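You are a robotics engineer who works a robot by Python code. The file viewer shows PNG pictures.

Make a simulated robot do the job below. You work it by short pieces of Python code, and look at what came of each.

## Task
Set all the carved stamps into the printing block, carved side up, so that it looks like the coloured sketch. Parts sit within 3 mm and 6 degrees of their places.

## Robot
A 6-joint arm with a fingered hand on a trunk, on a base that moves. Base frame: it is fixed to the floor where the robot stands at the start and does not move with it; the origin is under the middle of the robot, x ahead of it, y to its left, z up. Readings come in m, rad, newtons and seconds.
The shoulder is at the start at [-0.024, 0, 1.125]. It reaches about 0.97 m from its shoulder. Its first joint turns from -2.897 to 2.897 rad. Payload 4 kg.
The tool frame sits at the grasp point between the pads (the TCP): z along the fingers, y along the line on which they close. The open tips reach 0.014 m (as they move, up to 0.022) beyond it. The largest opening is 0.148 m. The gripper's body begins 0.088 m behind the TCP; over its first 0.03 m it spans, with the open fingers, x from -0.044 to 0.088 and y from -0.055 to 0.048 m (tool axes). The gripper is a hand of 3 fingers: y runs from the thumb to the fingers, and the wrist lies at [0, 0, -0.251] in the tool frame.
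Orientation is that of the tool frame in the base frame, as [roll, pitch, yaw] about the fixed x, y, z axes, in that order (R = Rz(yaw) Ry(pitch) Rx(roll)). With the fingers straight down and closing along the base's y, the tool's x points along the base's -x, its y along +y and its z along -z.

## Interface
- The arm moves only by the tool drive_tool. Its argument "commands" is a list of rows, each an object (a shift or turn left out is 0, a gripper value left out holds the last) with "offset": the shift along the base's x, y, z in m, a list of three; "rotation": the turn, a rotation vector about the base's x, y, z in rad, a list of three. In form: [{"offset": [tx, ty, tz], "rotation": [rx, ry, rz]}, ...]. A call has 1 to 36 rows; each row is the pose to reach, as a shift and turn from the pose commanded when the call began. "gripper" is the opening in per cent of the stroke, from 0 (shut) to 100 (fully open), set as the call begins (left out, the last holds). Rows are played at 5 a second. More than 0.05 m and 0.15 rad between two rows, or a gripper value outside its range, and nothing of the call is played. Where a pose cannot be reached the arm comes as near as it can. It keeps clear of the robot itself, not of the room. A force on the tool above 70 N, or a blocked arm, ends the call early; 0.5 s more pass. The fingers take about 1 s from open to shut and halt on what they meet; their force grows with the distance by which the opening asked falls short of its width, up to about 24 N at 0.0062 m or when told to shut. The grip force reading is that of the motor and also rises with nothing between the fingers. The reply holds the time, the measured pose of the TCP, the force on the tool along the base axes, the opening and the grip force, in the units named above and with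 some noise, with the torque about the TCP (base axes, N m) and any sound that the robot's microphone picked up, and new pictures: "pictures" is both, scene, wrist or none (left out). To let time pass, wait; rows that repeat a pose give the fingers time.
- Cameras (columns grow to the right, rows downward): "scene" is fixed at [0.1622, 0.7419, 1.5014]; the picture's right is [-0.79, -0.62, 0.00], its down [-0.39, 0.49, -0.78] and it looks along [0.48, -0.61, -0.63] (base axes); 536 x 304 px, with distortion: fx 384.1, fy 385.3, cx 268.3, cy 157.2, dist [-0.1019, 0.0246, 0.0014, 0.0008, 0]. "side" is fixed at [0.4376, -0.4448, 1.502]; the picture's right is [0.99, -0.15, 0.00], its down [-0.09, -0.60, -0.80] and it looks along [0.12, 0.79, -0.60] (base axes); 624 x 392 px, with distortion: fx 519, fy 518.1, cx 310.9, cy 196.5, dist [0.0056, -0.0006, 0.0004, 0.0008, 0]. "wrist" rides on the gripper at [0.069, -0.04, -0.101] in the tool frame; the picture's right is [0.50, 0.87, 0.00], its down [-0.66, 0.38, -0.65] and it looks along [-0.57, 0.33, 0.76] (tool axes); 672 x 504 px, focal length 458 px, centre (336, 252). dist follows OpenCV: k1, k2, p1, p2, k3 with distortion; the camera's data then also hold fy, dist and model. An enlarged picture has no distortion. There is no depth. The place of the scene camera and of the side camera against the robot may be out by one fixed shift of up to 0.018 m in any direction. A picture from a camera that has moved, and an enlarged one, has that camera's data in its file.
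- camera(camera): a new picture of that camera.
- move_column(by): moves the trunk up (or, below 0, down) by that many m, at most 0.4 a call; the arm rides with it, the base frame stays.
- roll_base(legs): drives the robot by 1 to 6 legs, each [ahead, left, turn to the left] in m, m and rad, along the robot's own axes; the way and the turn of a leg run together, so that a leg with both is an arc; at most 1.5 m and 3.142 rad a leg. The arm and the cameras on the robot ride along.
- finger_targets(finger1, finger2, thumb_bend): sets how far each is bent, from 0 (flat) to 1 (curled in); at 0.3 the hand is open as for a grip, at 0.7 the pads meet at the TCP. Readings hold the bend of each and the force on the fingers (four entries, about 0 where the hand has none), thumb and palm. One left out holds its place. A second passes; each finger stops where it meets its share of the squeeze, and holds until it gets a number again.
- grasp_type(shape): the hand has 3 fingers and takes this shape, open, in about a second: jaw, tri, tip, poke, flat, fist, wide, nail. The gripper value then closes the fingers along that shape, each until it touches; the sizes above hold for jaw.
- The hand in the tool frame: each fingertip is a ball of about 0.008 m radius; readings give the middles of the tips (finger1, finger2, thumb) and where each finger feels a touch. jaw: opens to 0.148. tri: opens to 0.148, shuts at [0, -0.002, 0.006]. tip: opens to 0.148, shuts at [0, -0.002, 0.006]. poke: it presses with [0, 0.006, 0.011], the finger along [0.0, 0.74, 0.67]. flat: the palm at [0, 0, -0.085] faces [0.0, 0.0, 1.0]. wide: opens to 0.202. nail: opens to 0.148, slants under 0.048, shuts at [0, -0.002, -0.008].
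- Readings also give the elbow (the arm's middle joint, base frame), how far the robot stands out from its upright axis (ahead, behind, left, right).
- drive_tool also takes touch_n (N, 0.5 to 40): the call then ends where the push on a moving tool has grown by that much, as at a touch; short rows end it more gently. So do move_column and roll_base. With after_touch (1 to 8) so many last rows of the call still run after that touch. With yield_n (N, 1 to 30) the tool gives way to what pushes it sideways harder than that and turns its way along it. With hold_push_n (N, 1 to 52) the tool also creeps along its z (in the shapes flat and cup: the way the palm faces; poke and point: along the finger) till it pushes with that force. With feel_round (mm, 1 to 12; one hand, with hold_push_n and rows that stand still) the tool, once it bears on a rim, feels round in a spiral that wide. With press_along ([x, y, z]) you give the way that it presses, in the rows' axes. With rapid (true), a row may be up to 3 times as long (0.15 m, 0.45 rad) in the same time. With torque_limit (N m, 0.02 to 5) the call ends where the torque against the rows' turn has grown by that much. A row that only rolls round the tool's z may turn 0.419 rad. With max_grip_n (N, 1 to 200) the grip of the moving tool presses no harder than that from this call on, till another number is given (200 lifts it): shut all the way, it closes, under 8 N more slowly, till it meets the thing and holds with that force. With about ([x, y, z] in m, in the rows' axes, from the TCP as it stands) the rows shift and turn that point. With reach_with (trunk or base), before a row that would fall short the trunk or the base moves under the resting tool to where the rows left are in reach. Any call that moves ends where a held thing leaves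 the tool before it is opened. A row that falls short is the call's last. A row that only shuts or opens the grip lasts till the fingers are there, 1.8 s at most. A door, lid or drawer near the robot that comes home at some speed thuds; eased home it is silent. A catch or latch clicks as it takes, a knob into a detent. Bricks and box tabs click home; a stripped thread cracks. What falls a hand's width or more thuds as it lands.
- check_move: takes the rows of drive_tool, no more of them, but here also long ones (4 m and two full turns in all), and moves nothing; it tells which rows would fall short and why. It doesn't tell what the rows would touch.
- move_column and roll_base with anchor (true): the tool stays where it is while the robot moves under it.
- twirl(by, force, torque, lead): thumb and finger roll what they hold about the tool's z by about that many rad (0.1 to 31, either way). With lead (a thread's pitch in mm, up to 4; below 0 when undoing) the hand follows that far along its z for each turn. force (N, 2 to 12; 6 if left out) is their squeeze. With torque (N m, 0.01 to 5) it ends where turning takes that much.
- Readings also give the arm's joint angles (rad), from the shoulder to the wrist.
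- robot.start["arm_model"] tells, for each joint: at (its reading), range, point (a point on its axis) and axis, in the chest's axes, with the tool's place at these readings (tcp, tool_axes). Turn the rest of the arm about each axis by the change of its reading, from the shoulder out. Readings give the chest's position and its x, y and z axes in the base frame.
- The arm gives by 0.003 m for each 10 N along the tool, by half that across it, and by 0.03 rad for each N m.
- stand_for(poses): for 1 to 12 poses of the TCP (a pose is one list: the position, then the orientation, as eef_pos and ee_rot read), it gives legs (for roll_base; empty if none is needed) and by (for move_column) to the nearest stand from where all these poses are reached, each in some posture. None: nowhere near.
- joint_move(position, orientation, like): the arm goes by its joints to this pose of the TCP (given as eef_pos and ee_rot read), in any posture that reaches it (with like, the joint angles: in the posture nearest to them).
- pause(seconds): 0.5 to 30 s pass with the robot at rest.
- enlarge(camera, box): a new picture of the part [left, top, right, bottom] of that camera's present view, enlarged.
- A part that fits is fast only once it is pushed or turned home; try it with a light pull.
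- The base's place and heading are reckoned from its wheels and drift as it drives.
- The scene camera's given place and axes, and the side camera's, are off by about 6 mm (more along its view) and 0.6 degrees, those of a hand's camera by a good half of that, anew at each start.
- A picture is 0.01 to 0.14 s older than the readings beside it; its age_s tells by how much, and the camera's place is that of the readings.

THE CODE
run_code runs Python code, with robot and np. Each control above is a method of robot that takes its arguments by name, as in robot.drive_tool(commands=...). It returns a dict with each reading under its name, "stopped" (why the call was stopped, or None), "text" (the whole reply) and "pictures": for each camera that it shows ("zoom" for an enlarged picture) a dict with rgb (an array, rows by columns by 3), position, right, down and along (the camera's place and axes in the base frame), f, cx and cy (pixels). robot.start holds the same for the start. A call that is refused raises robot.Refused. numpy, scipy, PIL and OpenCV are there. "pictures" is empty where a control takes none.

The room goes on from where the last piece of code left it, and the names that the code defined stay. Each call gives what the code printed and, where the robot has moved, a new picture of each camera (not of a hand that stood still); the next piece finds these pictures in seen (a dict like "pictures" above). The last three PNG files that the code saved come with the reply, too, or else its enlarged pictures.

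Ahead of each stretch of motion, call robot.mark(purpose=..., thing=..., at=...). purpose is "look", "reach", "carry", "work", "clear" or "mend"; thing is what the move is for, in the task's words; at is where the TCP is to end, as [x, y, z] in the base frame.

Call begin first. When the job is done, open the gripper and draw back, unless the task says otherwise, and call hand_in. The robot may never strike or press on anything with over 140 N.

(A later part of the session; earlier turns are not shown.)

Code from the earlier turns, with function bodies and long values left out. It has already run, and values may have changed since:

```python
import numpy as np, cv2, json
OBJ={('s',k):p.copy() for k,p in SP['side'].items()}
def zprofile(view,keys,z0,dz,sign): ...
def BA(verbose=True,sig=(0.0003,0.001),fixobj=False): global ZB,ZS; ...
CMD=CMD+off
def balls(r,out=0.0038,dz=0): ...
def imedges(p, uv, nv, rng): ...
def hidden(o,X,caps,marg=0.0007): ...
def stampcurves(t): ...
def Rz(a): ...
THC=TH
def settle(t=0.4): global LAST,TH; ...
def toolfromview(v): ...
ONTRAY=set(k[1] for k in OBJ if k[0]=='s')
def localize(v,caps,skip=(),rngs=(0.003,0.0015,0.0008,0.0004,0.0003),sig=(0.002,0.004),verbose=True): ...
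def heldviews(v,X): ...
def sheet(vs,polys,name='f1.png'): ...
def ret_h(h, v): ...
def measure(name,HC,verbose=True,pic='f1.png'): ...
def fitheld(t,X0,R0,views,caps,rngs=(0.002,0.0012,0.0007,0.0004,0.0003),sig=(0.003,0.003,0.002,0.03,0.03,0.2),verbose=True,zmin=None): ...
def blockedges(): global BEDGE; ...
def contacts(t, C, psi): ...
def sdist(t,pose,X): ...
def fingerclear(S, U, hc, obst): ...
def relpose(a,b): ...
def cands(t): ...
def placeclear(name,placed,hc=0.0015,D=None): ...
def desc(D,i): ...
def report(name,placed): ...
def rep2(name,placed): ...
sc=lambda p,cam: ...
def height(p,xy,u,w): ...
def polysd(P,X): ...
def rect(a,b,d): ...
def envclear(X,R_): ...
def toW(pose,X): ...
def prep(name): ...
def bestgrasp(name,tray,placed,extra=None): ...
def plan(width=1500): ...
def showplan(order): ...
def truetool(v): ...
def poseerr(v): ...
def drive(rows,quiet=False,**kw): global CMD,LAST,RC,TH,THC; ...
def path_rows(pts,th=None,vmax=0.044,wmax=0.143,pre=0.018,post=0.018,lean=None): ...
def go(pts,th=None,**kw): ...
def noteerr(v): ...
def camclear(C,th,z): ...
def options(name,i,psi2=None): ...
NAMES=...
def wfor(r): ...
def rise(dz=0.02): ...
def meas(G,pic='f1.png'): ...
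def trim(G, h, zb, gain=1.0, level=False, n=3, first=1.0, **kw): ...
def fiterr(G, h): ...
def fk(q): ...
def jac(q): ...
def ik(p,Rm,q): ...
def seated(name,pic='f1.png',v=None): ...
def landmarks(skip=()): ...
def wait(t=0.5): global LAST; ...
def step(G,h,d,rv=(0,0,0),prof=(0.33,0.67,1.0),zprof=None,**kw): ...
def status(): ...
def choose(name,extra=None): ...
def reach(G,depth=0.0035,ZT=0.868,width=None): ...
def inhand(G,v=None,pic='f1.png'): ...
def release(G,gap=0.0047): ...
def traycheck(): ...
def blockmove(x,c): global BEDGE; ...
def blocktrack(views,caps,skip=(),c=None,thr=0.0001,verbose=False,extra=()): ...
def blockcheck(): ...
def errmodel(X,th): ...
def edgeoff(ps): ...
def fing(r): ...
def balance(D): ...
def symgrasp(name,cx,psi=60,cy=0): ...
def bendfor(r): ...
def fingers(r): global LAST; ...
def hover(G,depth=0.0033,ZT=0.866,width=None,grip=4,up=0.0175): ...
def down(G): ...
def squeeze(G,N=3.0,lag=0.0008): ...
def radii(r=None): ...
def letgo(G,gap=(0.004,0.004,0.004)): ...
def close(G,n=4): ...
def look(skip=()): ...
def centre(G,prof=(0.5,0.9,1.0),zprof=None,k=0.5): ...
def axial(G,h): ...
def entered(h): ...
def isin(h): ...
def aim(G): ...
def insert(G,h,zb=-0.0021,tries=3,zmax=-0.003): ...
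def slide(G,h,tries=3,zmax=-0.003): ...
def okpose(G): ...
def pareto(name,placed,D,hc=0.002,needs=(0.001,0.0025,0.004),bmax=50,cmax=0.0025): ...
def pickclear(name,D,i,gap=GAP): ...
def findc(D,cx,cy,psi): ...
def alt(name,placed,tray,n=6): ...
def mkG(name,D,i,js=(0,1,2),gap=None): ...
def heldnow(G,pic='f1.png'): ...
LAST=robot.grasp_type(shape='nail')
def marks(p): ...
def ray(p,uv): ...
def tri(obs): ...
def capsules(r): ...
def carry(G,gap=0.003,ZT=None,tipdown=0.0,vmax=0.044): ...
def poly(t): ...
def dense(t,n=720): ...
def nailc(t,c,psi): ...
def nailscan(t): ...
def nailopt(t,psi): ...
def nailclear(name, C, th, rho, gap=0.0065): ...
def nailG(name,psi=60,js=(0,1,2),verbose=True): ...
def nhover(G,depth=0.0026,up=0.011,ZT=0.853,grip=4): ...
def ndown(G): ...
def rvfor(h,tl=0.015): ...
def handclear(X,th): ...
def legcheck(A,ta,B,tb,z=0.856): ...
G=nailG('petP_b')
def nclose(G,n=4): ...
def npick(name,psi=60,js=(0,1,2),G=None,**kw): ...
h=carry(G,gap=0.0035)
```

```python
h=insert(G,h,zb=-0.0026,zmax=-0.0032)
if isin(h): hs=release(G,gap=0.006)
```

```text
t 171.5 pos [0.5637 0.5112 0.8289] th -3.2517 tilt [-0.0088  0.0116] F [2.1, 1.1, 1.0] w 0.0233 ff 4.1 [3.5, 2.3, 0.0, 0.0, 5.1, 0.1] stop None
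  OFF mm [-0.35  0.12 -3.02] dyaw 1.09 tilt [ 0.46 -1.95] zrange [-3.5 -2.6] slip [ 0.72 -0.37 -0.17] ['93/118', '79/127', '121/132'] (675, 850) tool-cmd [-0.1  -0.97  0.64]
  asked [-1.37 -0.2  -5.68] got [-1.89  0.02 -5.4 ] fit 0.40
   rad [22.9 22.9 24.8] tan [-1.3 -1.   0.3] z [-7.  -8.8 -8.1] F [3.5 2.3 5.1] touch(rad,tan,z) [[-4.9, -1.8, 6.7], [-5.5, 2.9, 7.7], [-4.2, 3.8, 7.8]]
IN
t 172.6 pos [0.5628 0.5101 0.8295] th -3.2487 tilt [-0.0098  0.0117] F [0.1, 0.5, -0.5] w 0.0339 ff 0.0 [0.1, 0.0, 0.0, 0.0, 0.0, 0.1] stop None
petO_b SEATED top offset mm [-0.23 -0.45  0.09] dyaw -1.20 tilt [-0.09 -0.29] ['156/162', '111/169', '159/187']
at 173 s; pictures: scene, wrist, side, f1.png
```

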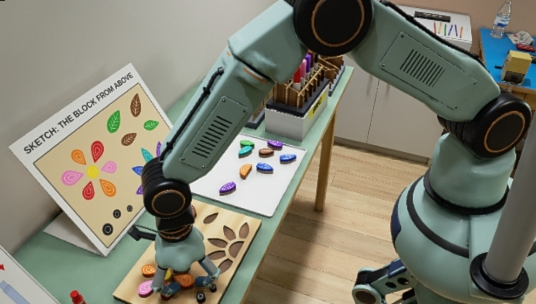

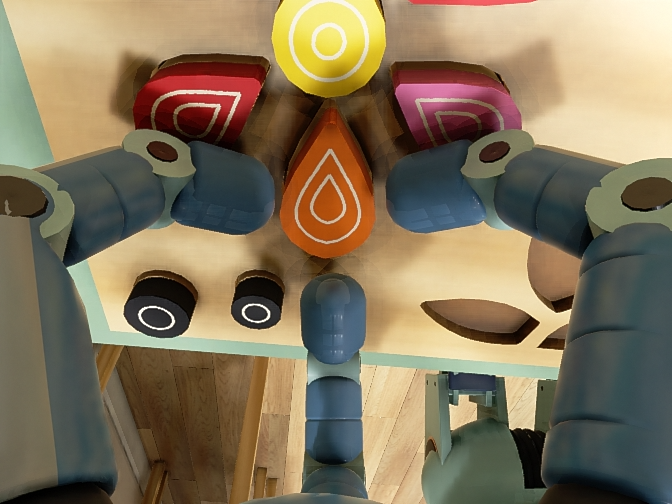

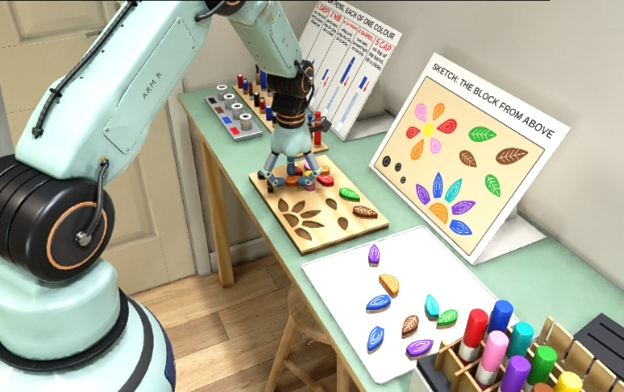

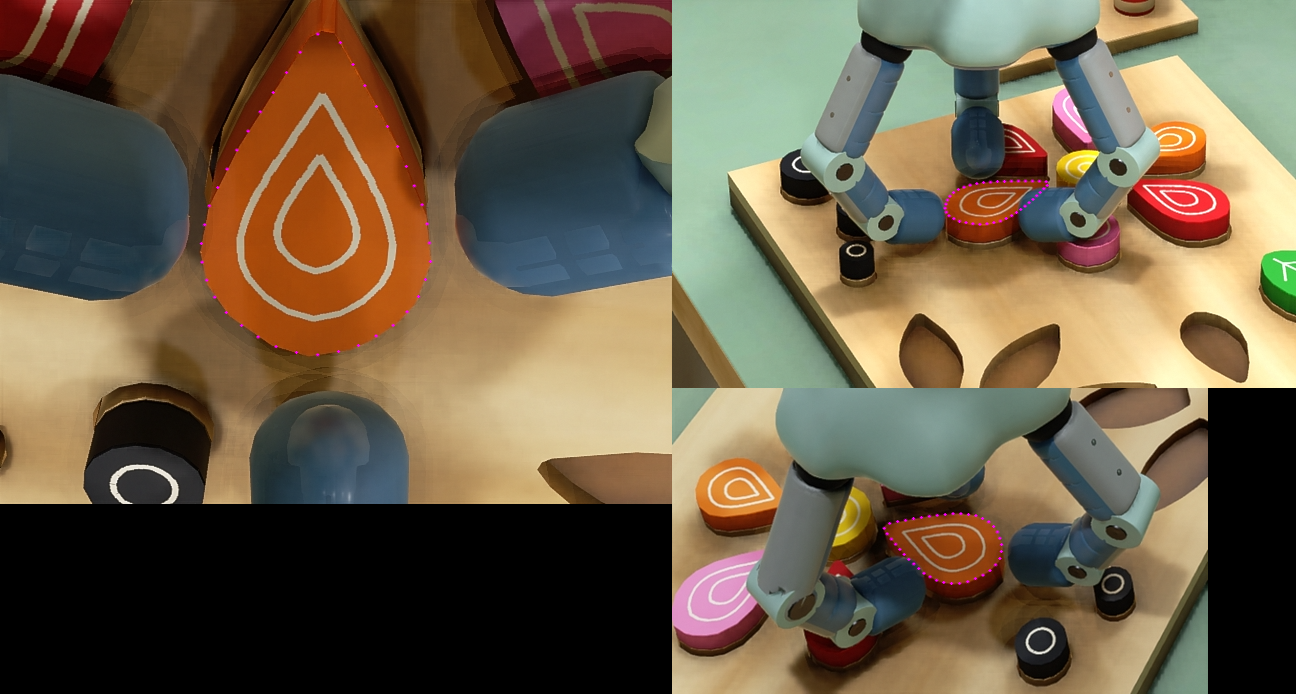

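```python
traycheck(); h=npick('half')
```

```text
tray: unchanged
half c [ 4.8 -0. ] rho 15.0 pos [0.704 0.181] tray room {}
   j 0 t1 -3.38 t2 -3.37 cam 0.113 env 0.128 cost 2.24
   j 1 t1 -1.29 t2 -1.28 cam 0.163 env 0.128 cost 2.88
   j 2 t1 0.81 t2 0.82 cam 0.108 env 0.128 cost 5.26
  room on the way [0.067 0.113] [0.137 0.128]
t 175.5 pos [0.7039 0.1794 0.8284] th -3.3776 tilt [-0.0013 -0.0013] F [-0.7, 0.4, -0.9] w 0.0345 ff 0.1 [0.0, 0.1, 0.0, 0.1, 0.0, 0.0] stop None
  hand err mm [-0.24 -2.25 -0.12] mrad [0.1 5.4 2.3]
  off from grasp pose mm [-0.14 -2.05 10.03] (350, 401)
t 176.4 pos [0.7047 0.1819 0.8205] th -3.3776 tilt [-0.0004 -0.0015] F [-0.3, -0.3, -0.5] w 0.0345 ff 0.0 [0.0, 0.0, 0.0, 0.0, 0.0, 0.1] stop None
  off from grasp pose mm [0.55 0.4  1.75] err [ 0.67 -0.96  2.23] (320, 347)
t 177.5 pos [0.703  0.1828 0.8167] th -3.3776 tilt [-0.0004 -0.0015] F [0.2, 0.7, -0.3] w 0.0255 ff 4.3 [2.7, 3.1, 0.0, 0.0, 2.0, 0.0] stop None
   rad [24.1 22.7 24.2] tan [-1.7  0.7  0.3] z [ -9.1 -10.1  -9.3] F [2.7 3.1 2. ] touch(rad,tan,z) [[-4.6, 5.3, 7.9], [-4.6, -0.7, 6.2], [-5.0, -4.5, 6.8]] [0.14, 0.04, 0.8]
  in hand: moved mm [1.61 0.97 0.1 ] yaw -0.24 tilt [-0.47 -0.23] tool [-2.82  1.83 -3.7 ] ['149/164', '155/190', '160/206']
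  top below tip points 5.8 OK
at 178 s; pictures: scene, wrist, side, f1.png
```

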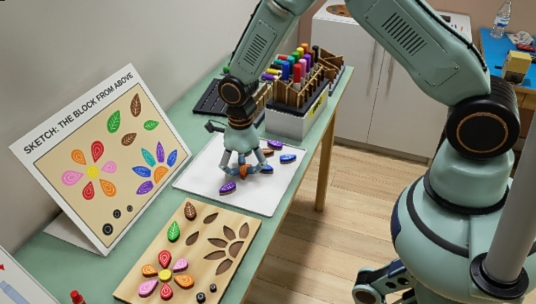

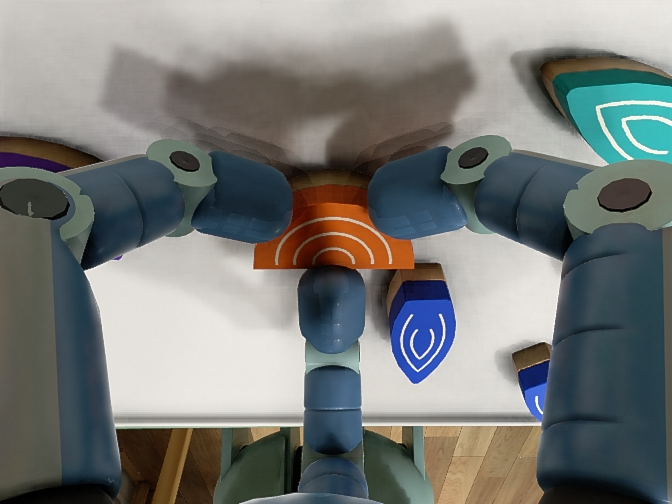

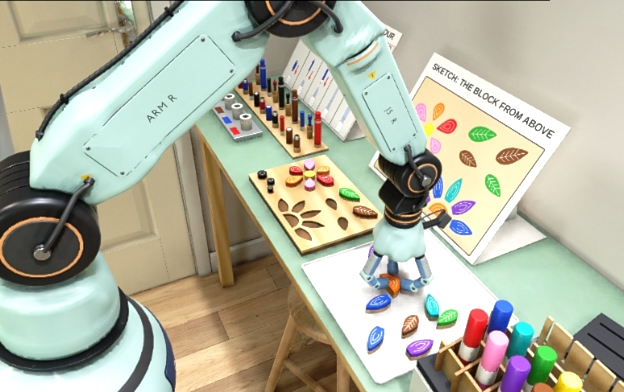

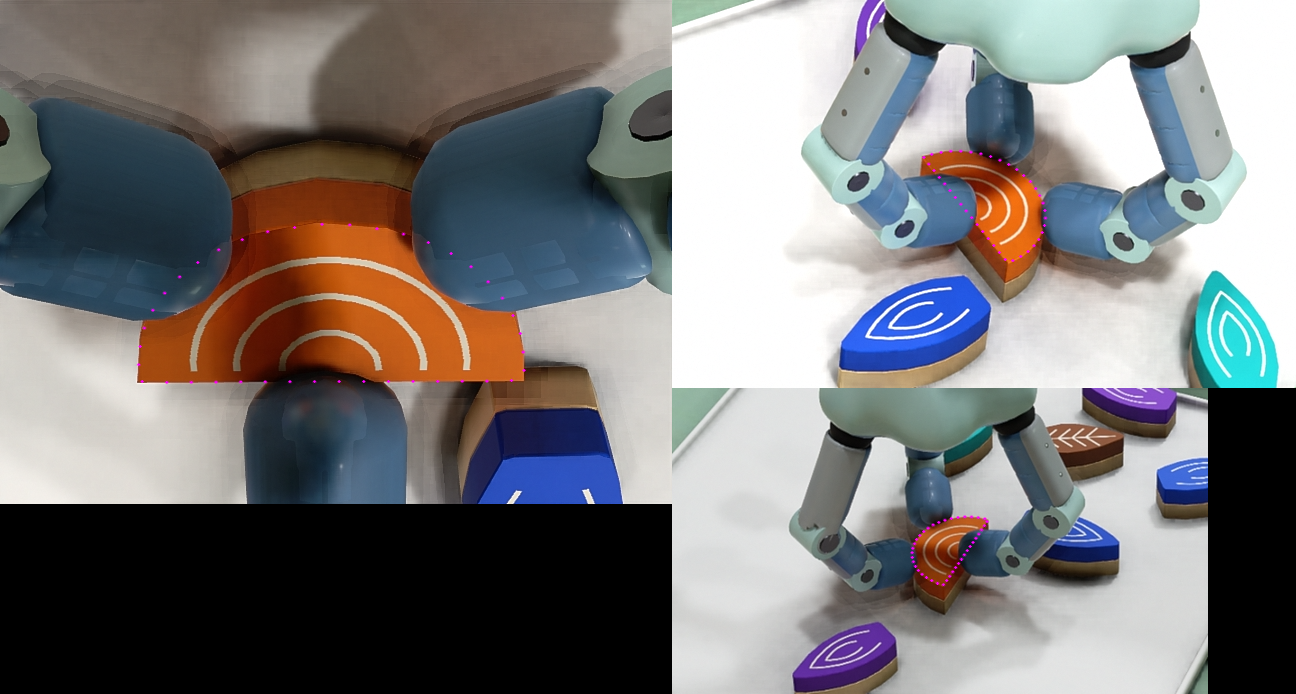

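```python
h=carry(G,gap=0.0042)
```

```text
t 180.2 pos [0.5497 0.3867 0.8354] th -3.3715 tilt [-0.0118 -0.002 ] F [-0.6, 0.2, 0.2] w 0.0254 ff 4.2 [1.8, 2.5, 0.0, 0.1, 2.1, 0.0] stop None
   rad [23.  22.5 24.2] tan [-0.7  1.   0.3] z [-8.7 -7.4 -9.3] F [1.8 2.5 2.1] touch(rad,tan,z) [[-4.6, 5.2, 7.9], [-3.7, -2.8, 5.4], [-5.4, -4.7, 8.1]]
  OFF mm [ 0.85 -0.74  2.9 ] dyaw -1.03 tilt [-5.06 -0.42] zrange [1.6 4.1] slip [-0.72  0.48 -0.5 ] ['134/157', '191/228', '194/202'] (398, 404) tool-cmd [-0.31 -2.11 -0.07]
  hand err mm [-0.31 -2.11 -0.07] mrad [ 1.3 -1.7 -3. ]
at 180 s; pictures: scene, wrist, side, f1.png
```

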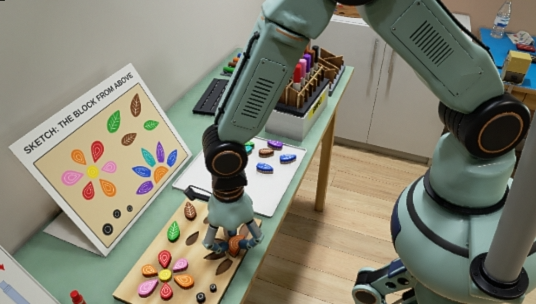

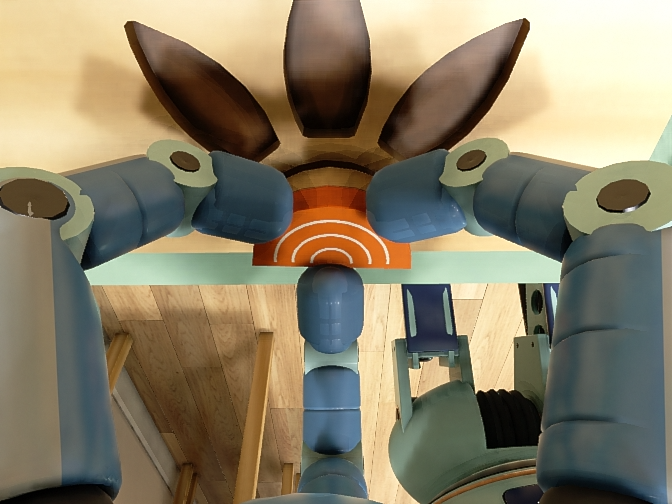

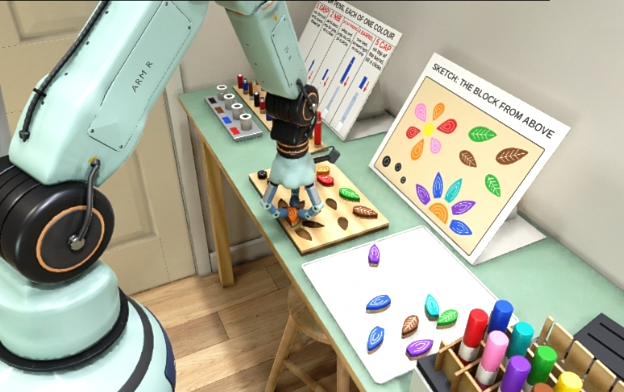

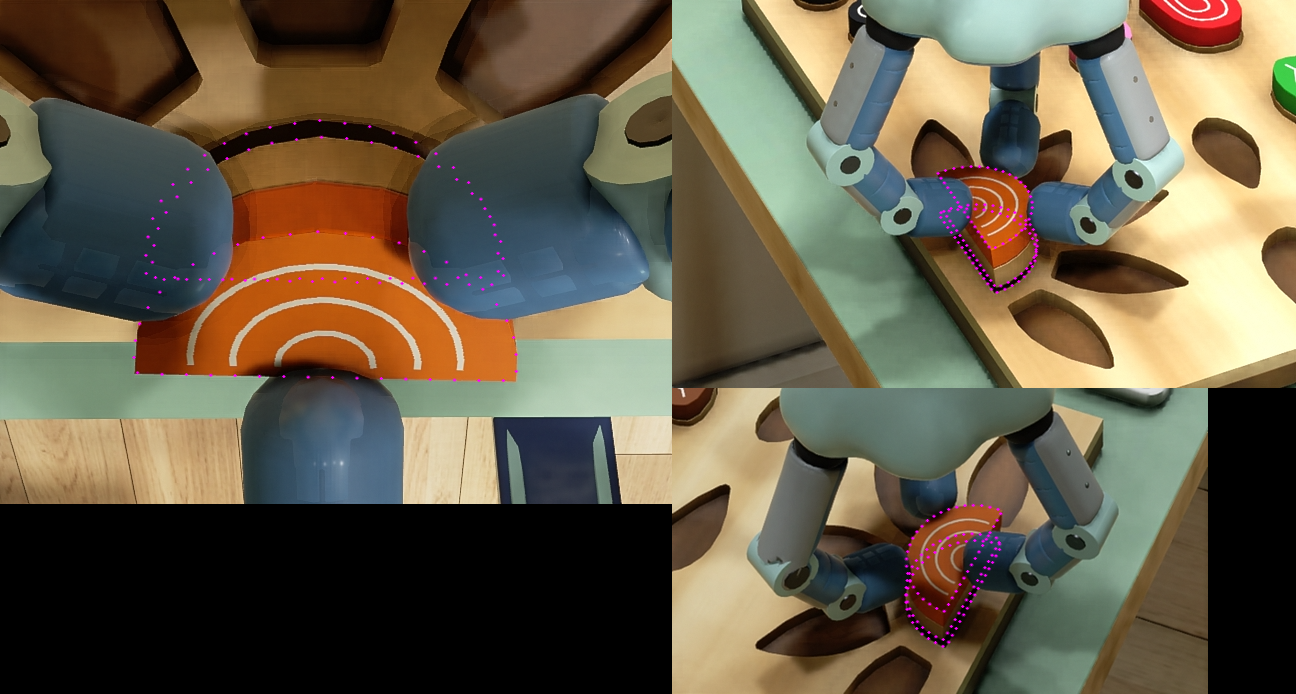

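```python
h=insert(G,h,zb=-0.0028,zmax=-0.0035)
if isin(h): hs=release(G,gap=0.006)
```

```text
t 181.5 pos [0.5504 0.3886 0.8284] th -3.3510 tilt [-0.0679 -0.0116] F [0.3, -0.3, -0.9] w 0.0247 ff 2.9 [1.0, 2.5, 0.1, 0.0, 1.3, 0.0] stop None
  OFF mm [-0.01  0.18 -3.06] dyaw 0.61 tilt [ 0.03 -1.13] zrange [-3.6 -2.6] slip [ 0.18 -0.18 -0.12] ['111/121', '118/157', '137/152'] (393, 397) tool-cmd [ 0.72 -1.13  0.6 ]
  asked [-0.73 -0.05 -6.68] got [ 0.29  0.93 -6.01] fit 0.21
   rad [23.7 22.5 25. ] tan [-1.   1.   0.4] z [-8.1 -7.4 -8. ] F [1.  2.5 1.3] touch(rad,tan,z) [[-5.6, 5.2, 6.6], [-4.1, -1.8, 5.6], [-6.2, -5.0, 7.3]]
IN
t 182.6 pos [0.5504 0.3886 0.8285] th -3.3511 tilt [-0.0675 -0.0097] F [0.1, -0.1, 0.3] w 0.0348 ff 0.1 [0.0, 0.1, 0.1, 0.1, 0.0, 0.1] stop None
half SEATED top offset mm [-0.31 -0.48  0.04] dyaw -0.16 tilt [-0.52 -0.17] ['173/186', '165/206', '173/202']
at 183 s; pictures: scene, wrist, side, f1.png
```

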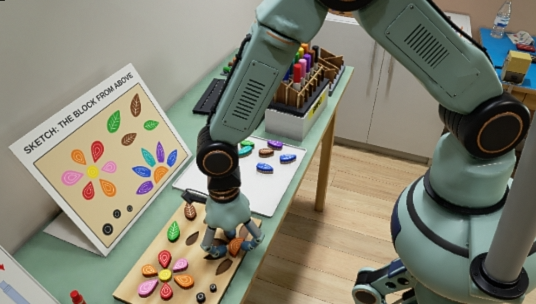

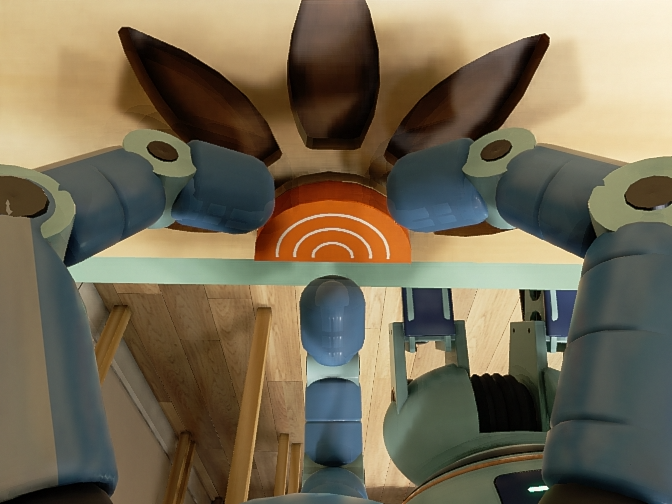

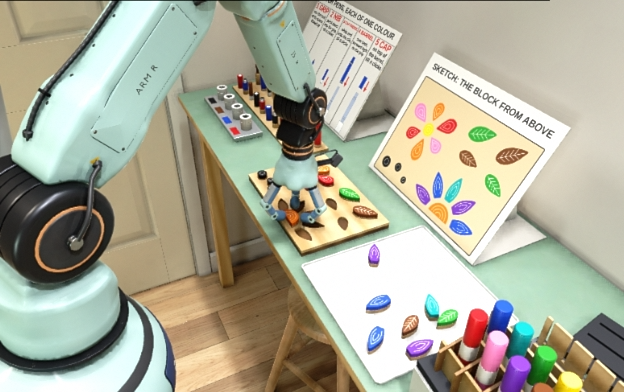

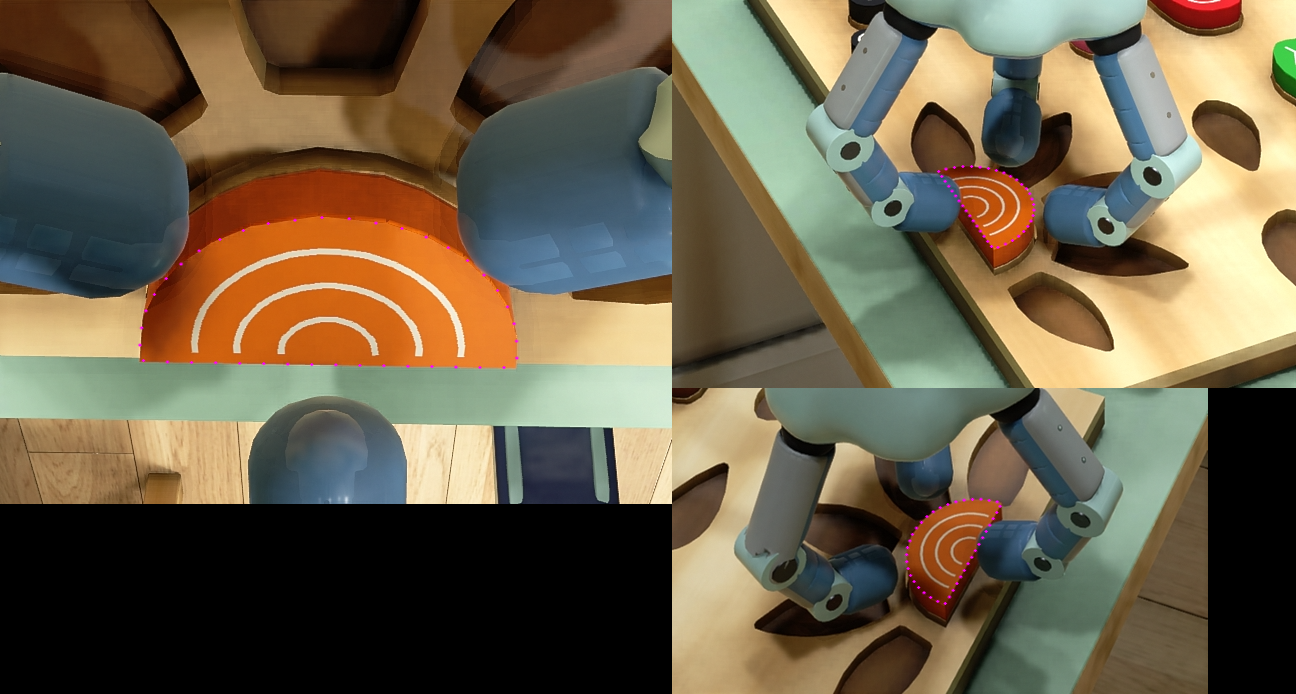

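```python
h=npick('ray1')
```

```text
ray1 c [-6.1 -0. ] rho 14.4 pos [0.688 0.251] tray room {}
   j 0 t1 -2.36 t2 -2.04 cam 0.118 env 0.102 cost 2.10
   j 1 t1 -0.27 t2 0.05 cam 0.207 env 0.102 cost 4.09
  room on the way [0.12 0.16] [0.12  0.125]
t 185.1 pos [0.6882 0.2533 0.8307] th -2.3606 tilt [-0.0032  0.0004] F [0.1, 1.3, -0.2] w 0.0345 ff 0.0 [0.1, 0.1, 0.0, 0.0, 0.0, 0.1] stop None
  hand err mm [ 2.62 -0.46  2.41] mrad [-2.   3.1  2.1]
  off from grasp pose mm [ 2.24  0.8  12.62] (319, 336)
t 186.2 pos [0.6872 0.252  0.8188] th -2.3616 tilt [-0.0018 -0.001 ] F [0.2, 0.4, -0.1] w 0.0345 ff 0.1 [0.0, 0.1, 0.0, 0.0, 0.0, 0.1] stop None
  off from grasp pose mm [-0.08  0.3   0.05] err [ 1.63 -0.35  1.82] (218, 234)
t 187.9 pos [0.6867 0.2516 0.8177] th -2.3616 tilt [-0.0003 -0.0025] F [0.2, -1.1, 2.0] w 0.0222 ff 4.1 [3.8, 2.8, 0.0, 0.0, 4.1, 0.0] stop None
   rad [22.5 20.6 24.6] tan [ 0.5 -0.3  0.2] z [-8.4 -8.3 -7.3] F [3.8 2.8 4.1] touch(rad,tan,z) [[-6.0, -5.6, 7.7], [-5.5, 1.6, 5.9], [-5.2, 4.4, 6.8]] [0.04, 0.17, 1.36]
  WEAK view (75, 75) [ 1.  -0.2  0.6 -0.6  0.7 -0.3]
  in hand: moved mm [-1.44  2.78  0.43] yaw 0.95 tilt [ 0.35 -0.38] tool [ 7.28 -5.5  -3.7 ] ['93/107', '22/40', '97/132']
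  top below tip points 4.3 OK
at 188 s; pictures: scene, wrist, side, f1.png
```

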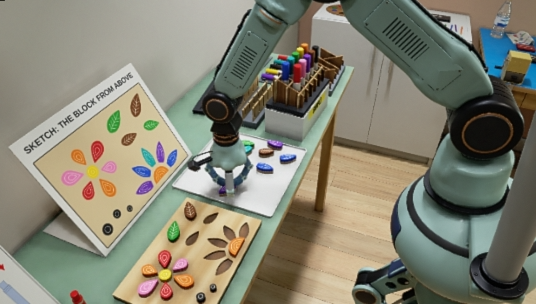

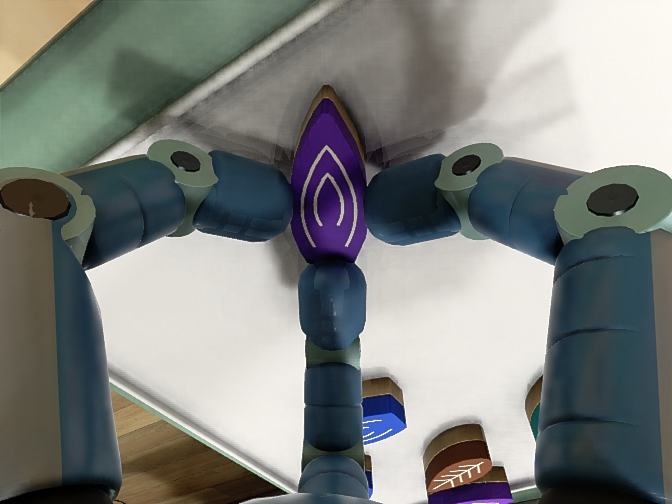

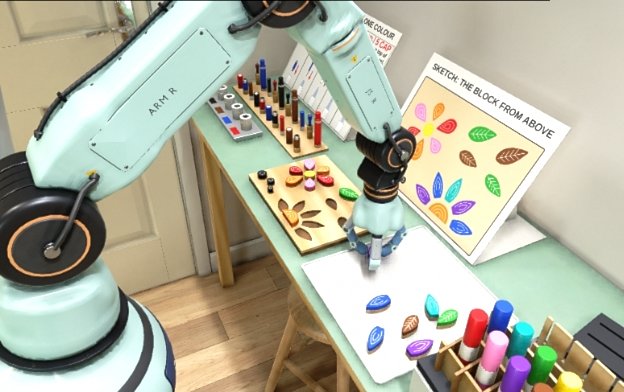

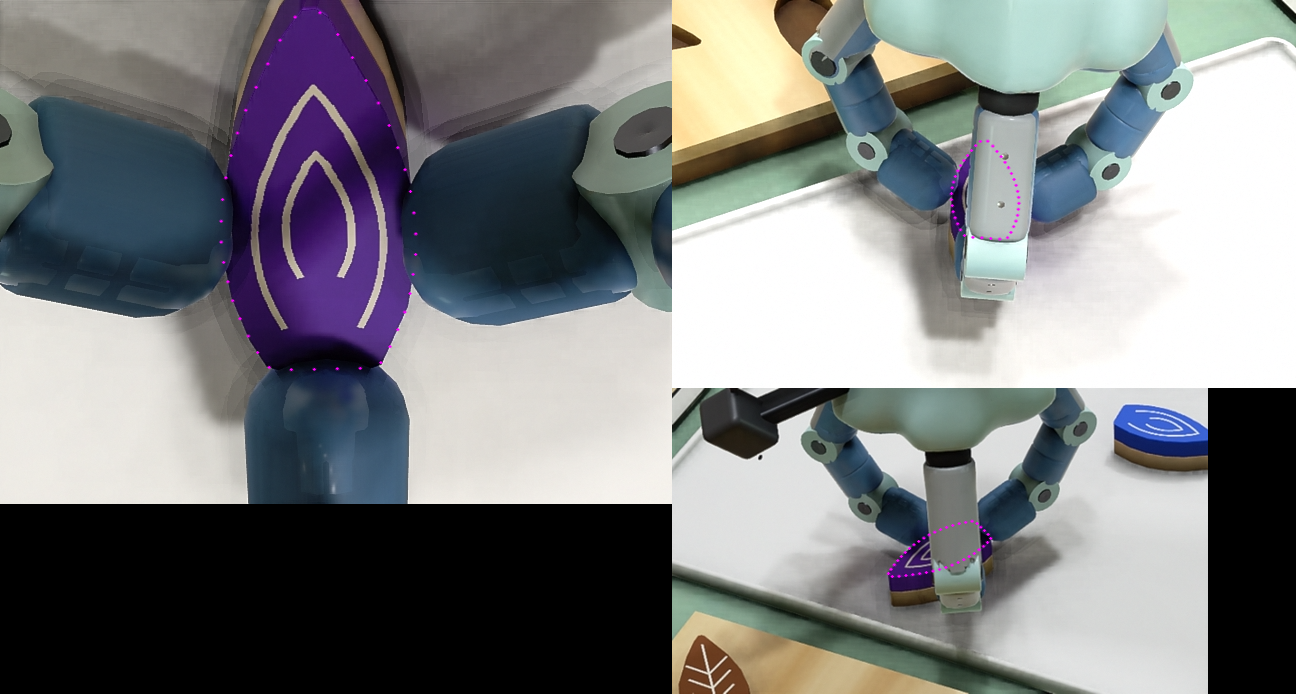

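```python
robot.mark(purpose='carry',thing=NAMES[G['name']],at=(CMD+[0,0,0.004]).tolist())
r=drive([{'offset':[0,0,0.002]},{'offset':[0,0,0.004]},{'offset':[0,0,0.004]},{'offset':[0,0,0.004]}]); print(fing(r),r.get('mean force'))
h=heldnow(G); print(h['frac'],np.round(G['HT']['X']*1000,2))
```

```text
t 188.8 pos [0.6861 0.2531 0.8218] th -2.3616 tilt [-0.0018 -0.001 ] F [-0.6, 0.1, -0.3] w 0.0217 ff 3.5 [3.9, 1.5, 0.1, 0.1, 4.1, 0.0] stop None
rad [22.5 21.7 23.8] tan [ 0.5 -0.4 -0.2] z [-8.4 -7.2 -8.1] F [3.9 1.5 4.1] touch(rad,tan,z) [[-5.4, -5.0, 7.4], [-5.8, 3.1, 6.6], [-5.3, 5.1, 7.3]] [0.71, -0.33, 0.59]
  WEAK view (108, 108) [ 1.1 -0.5  0.2  0.7  0.2 -1.8]
  slip (stamp axes) mm [ 0.03 -0.2  -0.25] z over tray 3.0 tilt [ 0.03 -2.29] ['103/113', '11/24', '89/129']
0.7631578947368421 [ 7.41 -5.35 -3.45]
at 189 s; pictures: scene, wrist, side, f1.png
```

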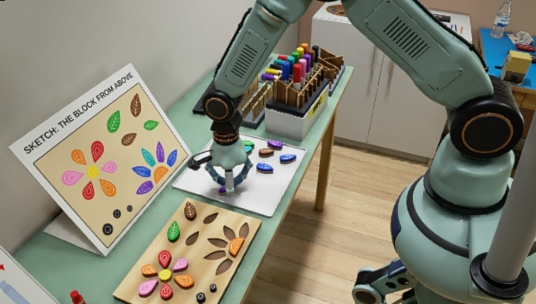

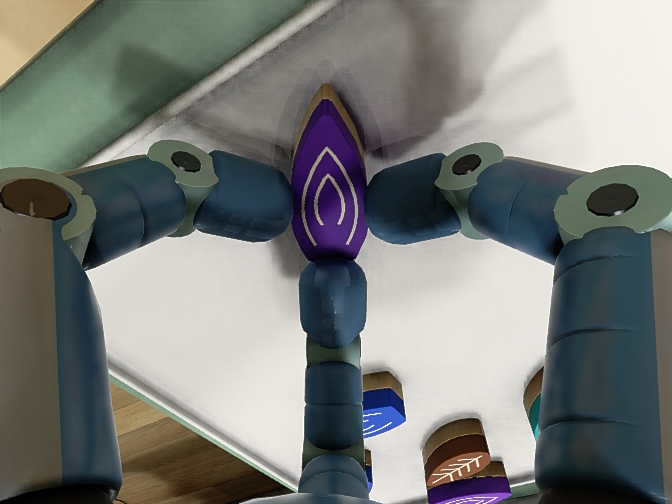

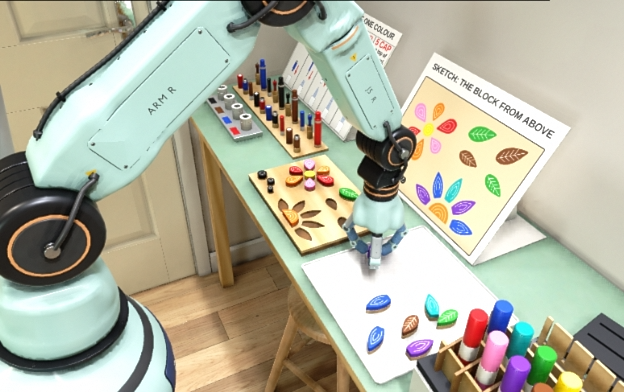

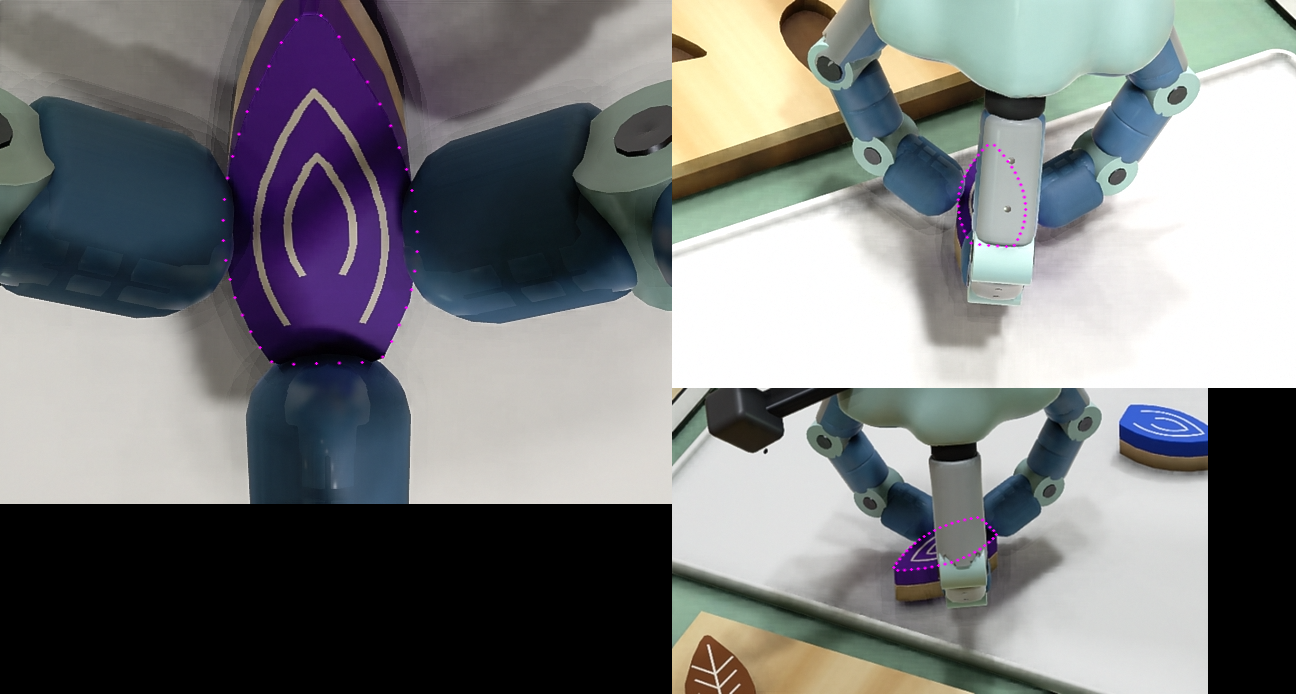

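```python
h=carry(G,gap=0.0038,tipdown=0.01)
```

```text
t 191.2 pos [0.5346 0.4282 0.8354] th -2.0632 tilt [ 0.0088 -0.0524] F [-0.5, 0.2, -0.1] w 0.0219 ff 3.2 [4.1, 0.8, 0.0, 0.0, 4.3, 0.1] stop None
   rad [22.5 20.5 24.5] tan [-0.5  0.1  0.2] z [-8.  -7.9 -8.1] F [4.1 0.8 4.3] touch(rad,tan,z) [[-5.0, -4.2, 8.1], [-5.1, 4.0, 7.1], [-4.7, 4.3, 7.2]]
  OFF mm [-0.93  0.53  3.27] dyaw -0.06 tilt [ 0.26 -0.41] zrange [3.1 3.5] slip [-0.31 -0.07 -0.27] ['105/112', '52/71', '114/131'] (545, 569) tool-cmd [-0.03 -1.22  0.56]
  hand err mm [-0.03 -1.22  0.56] mrad [-1.7  3.4 -1.1]
at 191 s; pictures: scene, wrist, side, f1.png
```

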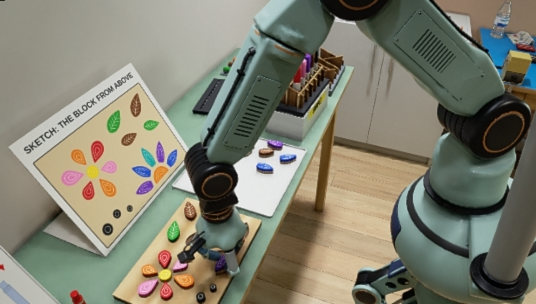

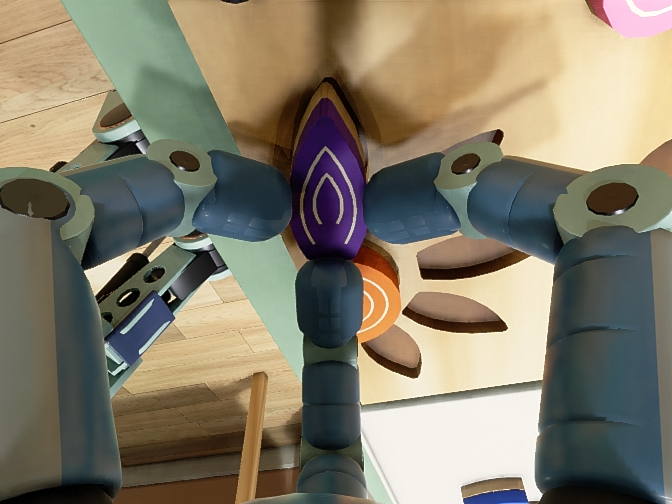

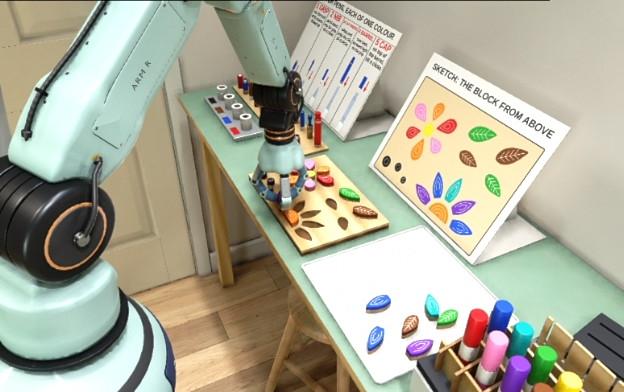

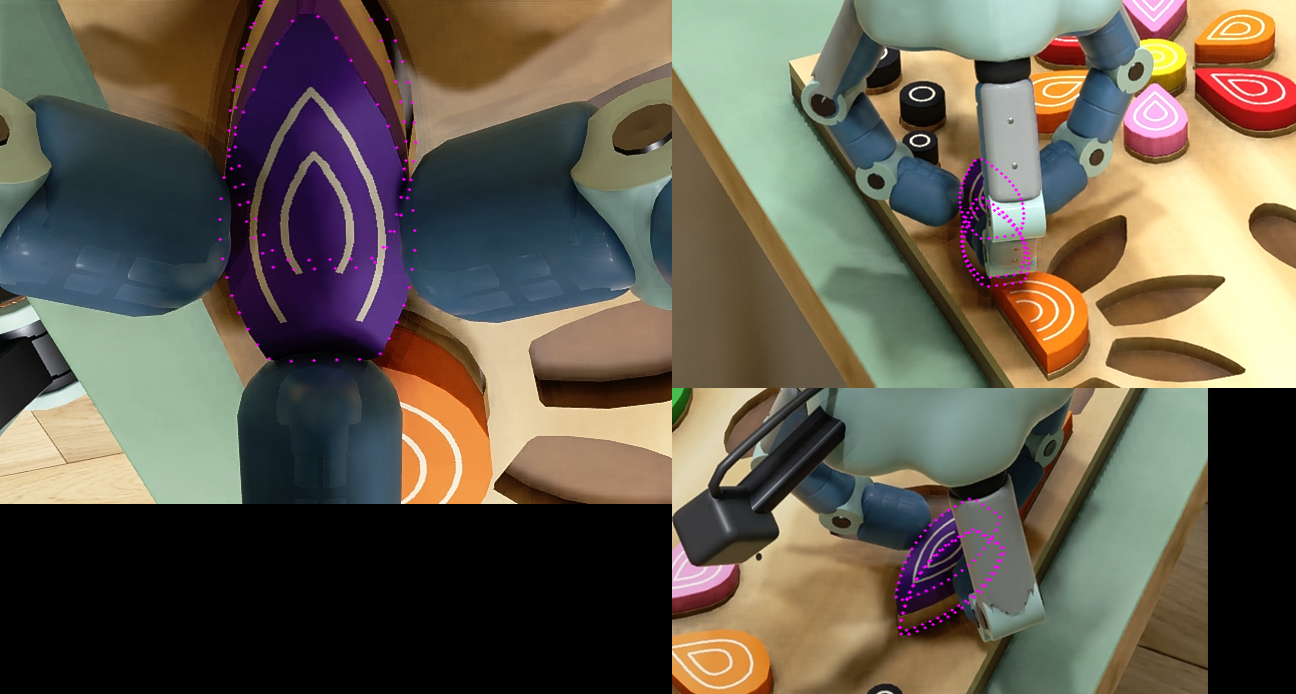

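```python
h=insert(G,h,zb=-0.0026,zmax=-0.003)
if isin(h): hs=release(G,gap=0.006)
```

```text
t 192.5 pos [0.5359 0.4268 0.831 ] th -2.0622 tilt [ 0.0089 -0.0524] F [-1.8, -0.1, 0.1] w 0.0219 ff 3.0 [3.3, 0.7, 0.0, 0.0, 4.6, 0.0] stop None
  OFF mm [ 0.56  0.09 -1.71] dyaw -0.19 tilt [ 1.12 -1.66] zrange [-2.4 -0.9] slip [0.22 0.15 0.18] ['106/117', '37/56', '74/99'] (545, 569) tool-cmd [ 1.17 -1.29  1.72]
  asked [ 0.33 -0.9  -6.34] got [ 1.54 -0.98 -5.17] fit 0.58
   rad [22.5 20.5 24.5] tan [-0.5  0.1  0.2] z [-8.  -7.9 -8.1] F [3.3 0.7 4.6] touch(rad,tan,z) [[-5.2, -3.4, 6.5], [-4.4, 4.6, 6.7], [-4.8, 4.8, 6.5]]
t 193.4 pos [0.536  0.4272 0.828 ] th -2.0623 tilt [ 0.0098 -0.0506] F [-0.8, -0.2, 0.2] w 0.0216 ff 3.2 [3.6, 0.7, 0.1, 0.0, 4.0, 0.1] stop None
  OFF mm [ 0.69  0.04 -4.31] dyaw -0.39 tilt [ 0.01 -0.55] zrange [-4.5 -4.1] slip [-0.28  0.04 -0.54] ['93/113', '34/50', '77/102'] (555, 582) tool-cmd [ 1.82 -0.79  0.96]
  asked [-0.58 -0.25 -1.29] got [ 0.07  0.26 -2.06] fit 0.73
IN
t 194.5 pos [0.5361 0.4272 0.828 ] th -2.0642 tilt [ 0.0083 -0.0533] F [-0.4, -0.3, 0.2] w 0.0318 ff 0.1 [0.0, 0.2, 0.0, 0.0, 0.1, 0.1] stop None
ray1 SEATED top offset mm [ 0.46 -0.11 -0.02] dyaw -0.51 tilt [-0.24  0.42] ['155/161', '50/65', '87/121']
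at 194 s; pictures: scene, wrist, side, f1.png
```

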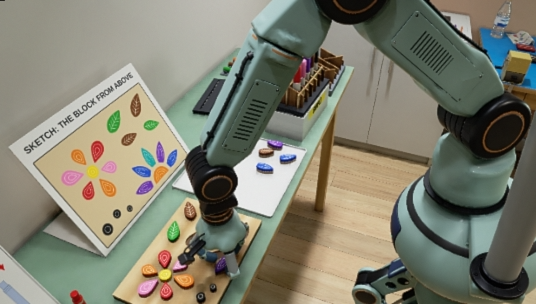

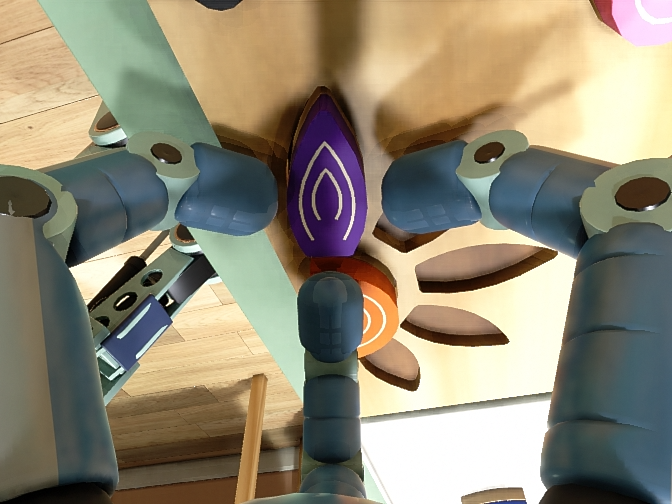

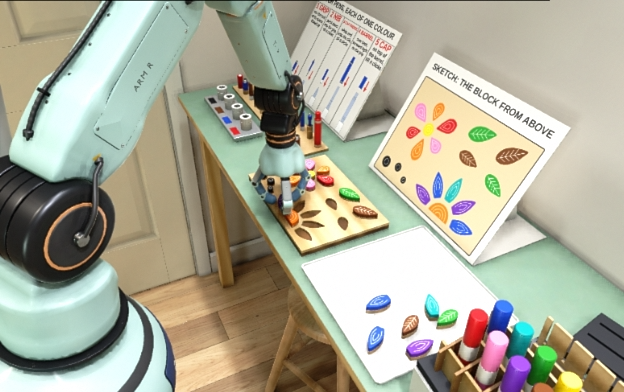

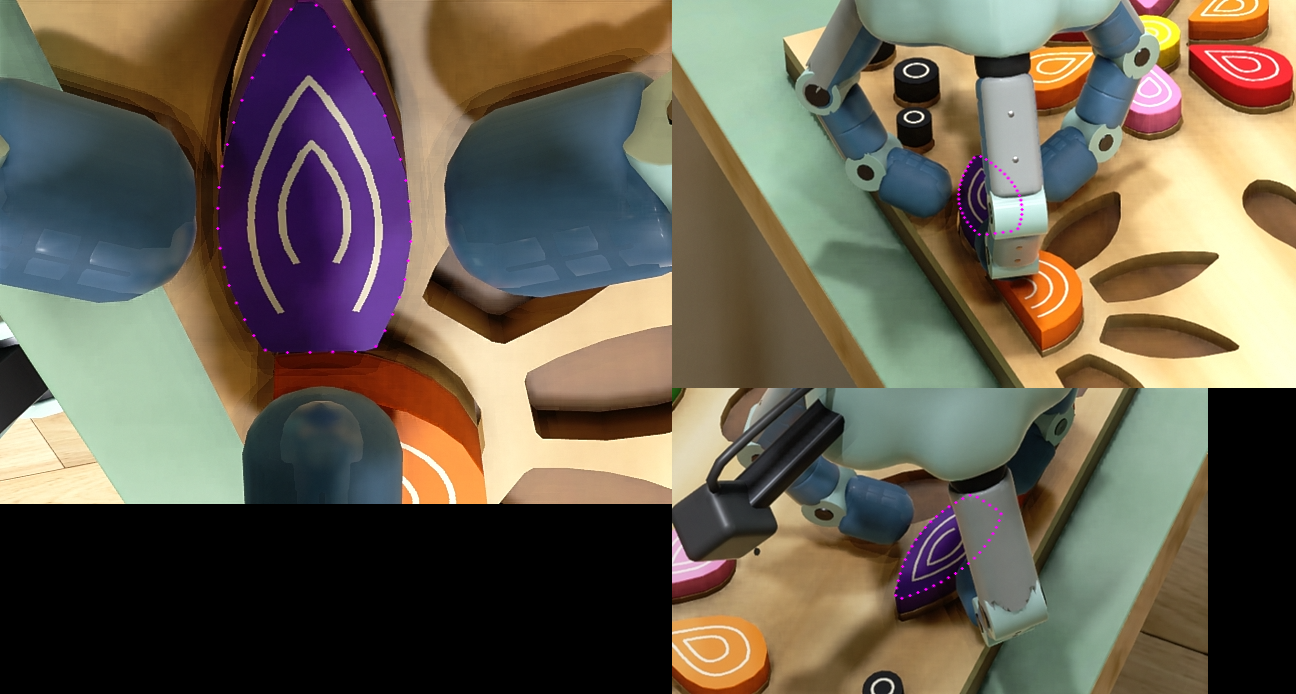

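```python
_nailopt=nailopt
def nailopt(t,psi):
    c,rho=_nailopt(t,psi)
    if t=='ray': c=c+[-0.0013,0]
    if t=='leaf_s': c=c+[-0.0007,0]
    return c,rho
for n in sorted(ONTRAY): nailG(n)
print({k:np.round(np.degrees(OBJ[k][2])) for k in OBJ if 'ray' in k[1]})
```

```text
leafB_s c [-7.  0.] rho 14.1 pos [0.71 0.09] tray room {'ray3': np.float64(3.6), 'ray4': np.float64(3.8)}
   j 2 t1 -1.88 t2 -0.84 cam 0.158 env 0.037 cost 1.85
   j 1 t1 -3.97 t2 -2.93 cam 0.056 env 0.037 cost 3.49
   j 0 t1 0.22 t2 1.25 cam 0.058 env 0.037 cost 3.83
leafG_s c [-7.  0.] rho 14.1 pos [0.778 0.092] tray room {'ray3': np.float64(-15.6)}
   j 2 t1 -2.20 t2 -1.10 cam 0.121 env 0.026 cost 1.97
   j 0 t1 -0.11 t2 0.99 cam 0.070 env 0.026 cost 3.50
   j 1 t1 -4.29 t2 -3.20 cam 0.045 env 0.026 cost 3.93
ray2 c [-7.4 -0. ] rho 14.4 pos [0.674 0.142] tray room {}
   j 0 t1 -0.21 t2 -2.71 cam 0.146 env 0.102 cost 4.82
ray3 c [-7.4 -0. ] rho 14.4 pos [0.753 0.11 ] tray room {'leafG_s': np.float64(-5.7)}
   j 0 t1 -2.22 t2 -3.37 cam 0.137 env 0.050 cost 2.59
   j 1 t1 -0.13 t2 -1.28 cam 0.093 env 0.050 cost 3.20
ray4 c [-7.4 -0. ] rho 14.4 pos [0.698 0.037] tray room {'leafB_s': np.float64(-0.0)}
   j 1 t1 -1.29 t2 -1.94 cam 0.106 env -0.002 cost 1.89
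ray5 c [-7.4 -0. ] rho 14.4 pos [0.647 0.075] tray room {}
   j 2 t1 -1.71 t2 -0.51 cam 0.160 env 0.037 cost 2.07
   j 1 t1 -3.81 t2 -2.61 cam 0.067 env 0.037 cost 3.40
   j 0 t1 0.38 t2 1.58 cam 0.047 env 0.037 cost 4.24
{('s', 'ray3'): np.float64(83.0), ('s', 'ray1'): np.float64(75.0), ('s', 'ray4'): np.float64(16.0), ('s', 'ray2'): np.float64(-162.0), ('s', 'ray5'): np.float64(-128.0), ('p', 'ray1'): np.float64(93.0), ('p', 'ray2'): np.float64(55.0), ('p', 'ray3'): np.float64(17.0), ('p', 'ray4'): np.float64(-21.0), ('p', 'ray5'): np.float64(-59.0)}
at 194 s; pictures: none, as the robot has not moved
```

```python
h=npick('ray5')
```

```text
ray5 c [-7.4 -0. ] rho 14.4 pos [0.647 0.075] tray room {}
   j 2 t1 -1.71 t2 -0.51 cam 0.160 env 0.037 cost 2.07
   j 1 t1 -3.81 t2 -2.61 cam 0.067 env 0.037 cost 3.40
   j 0 t1 0.38 t2 1.58 cam 0.047 env 0.037 cost 4.24
  room on the way [0.037 0.133] [0.037 0.168]
t 197.3 pos [0.6474 0.0758 0.8297] th -1.7086 tilt [-0.0055  0.0008] F [0.7, 0.5, -0.3] w 0.0332 ff 0.0 [0.1, 0.0, 0.0, 0.0, 0.1, 0.0] stop None
  hand err mm [ 3.   -0.63 -0.15] mrad [-0.6  4.8  3.7]
  off from grasp pose mm [ 1.98  0.53 10.17] (423, 444)
t 198.3 pos [0.6435 0.0772 0.8189] th -1.7086 tilt [-0.0057 -0.0002] F [0.2, -0.6, -0.2] w 0.0332 ff 0.1 [0.1, 0.0, 0.0, 0.0, 0.0, 0.0] stop None
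  off from grasp pose mm [-0.77  0.71  0.05] err [1.33 0.02 0.47] (451, 471)
t 200.1 pos [0.6448 0.0743 0.8186] th -1.7086 tilt [-0.0055  0.0008] F [0.3, 0.5, 0.6] w 0.0219 ff 3.6 [2.8, 3.6, 0.1, 0.0, 3.2, 0.1] stop None
   rad [20.7 23.7 23.7] tan [ 0.1  1.  -0.1] z [-8.9 -7.5 -8.5] F [2.8 3.6 3.2] touch(rad,tan,z) [[-6.1, -2.4, 7.1], [-4.2, 3.2, 6.3], [-5.2, -5.1, 8.0]] [0.21, 0.16, 0.7]
  in hand: moved mm [-2.24 -1.08  0.17] yaw -0.57 tilt [0.46 0.57] tool [-7.72 -5.6  -2.47] ['148/159', '174/194', '116/139']
  top below tip points 5.8 OK
at 200 s; pictures: scene, wrist, side, f1.png
```

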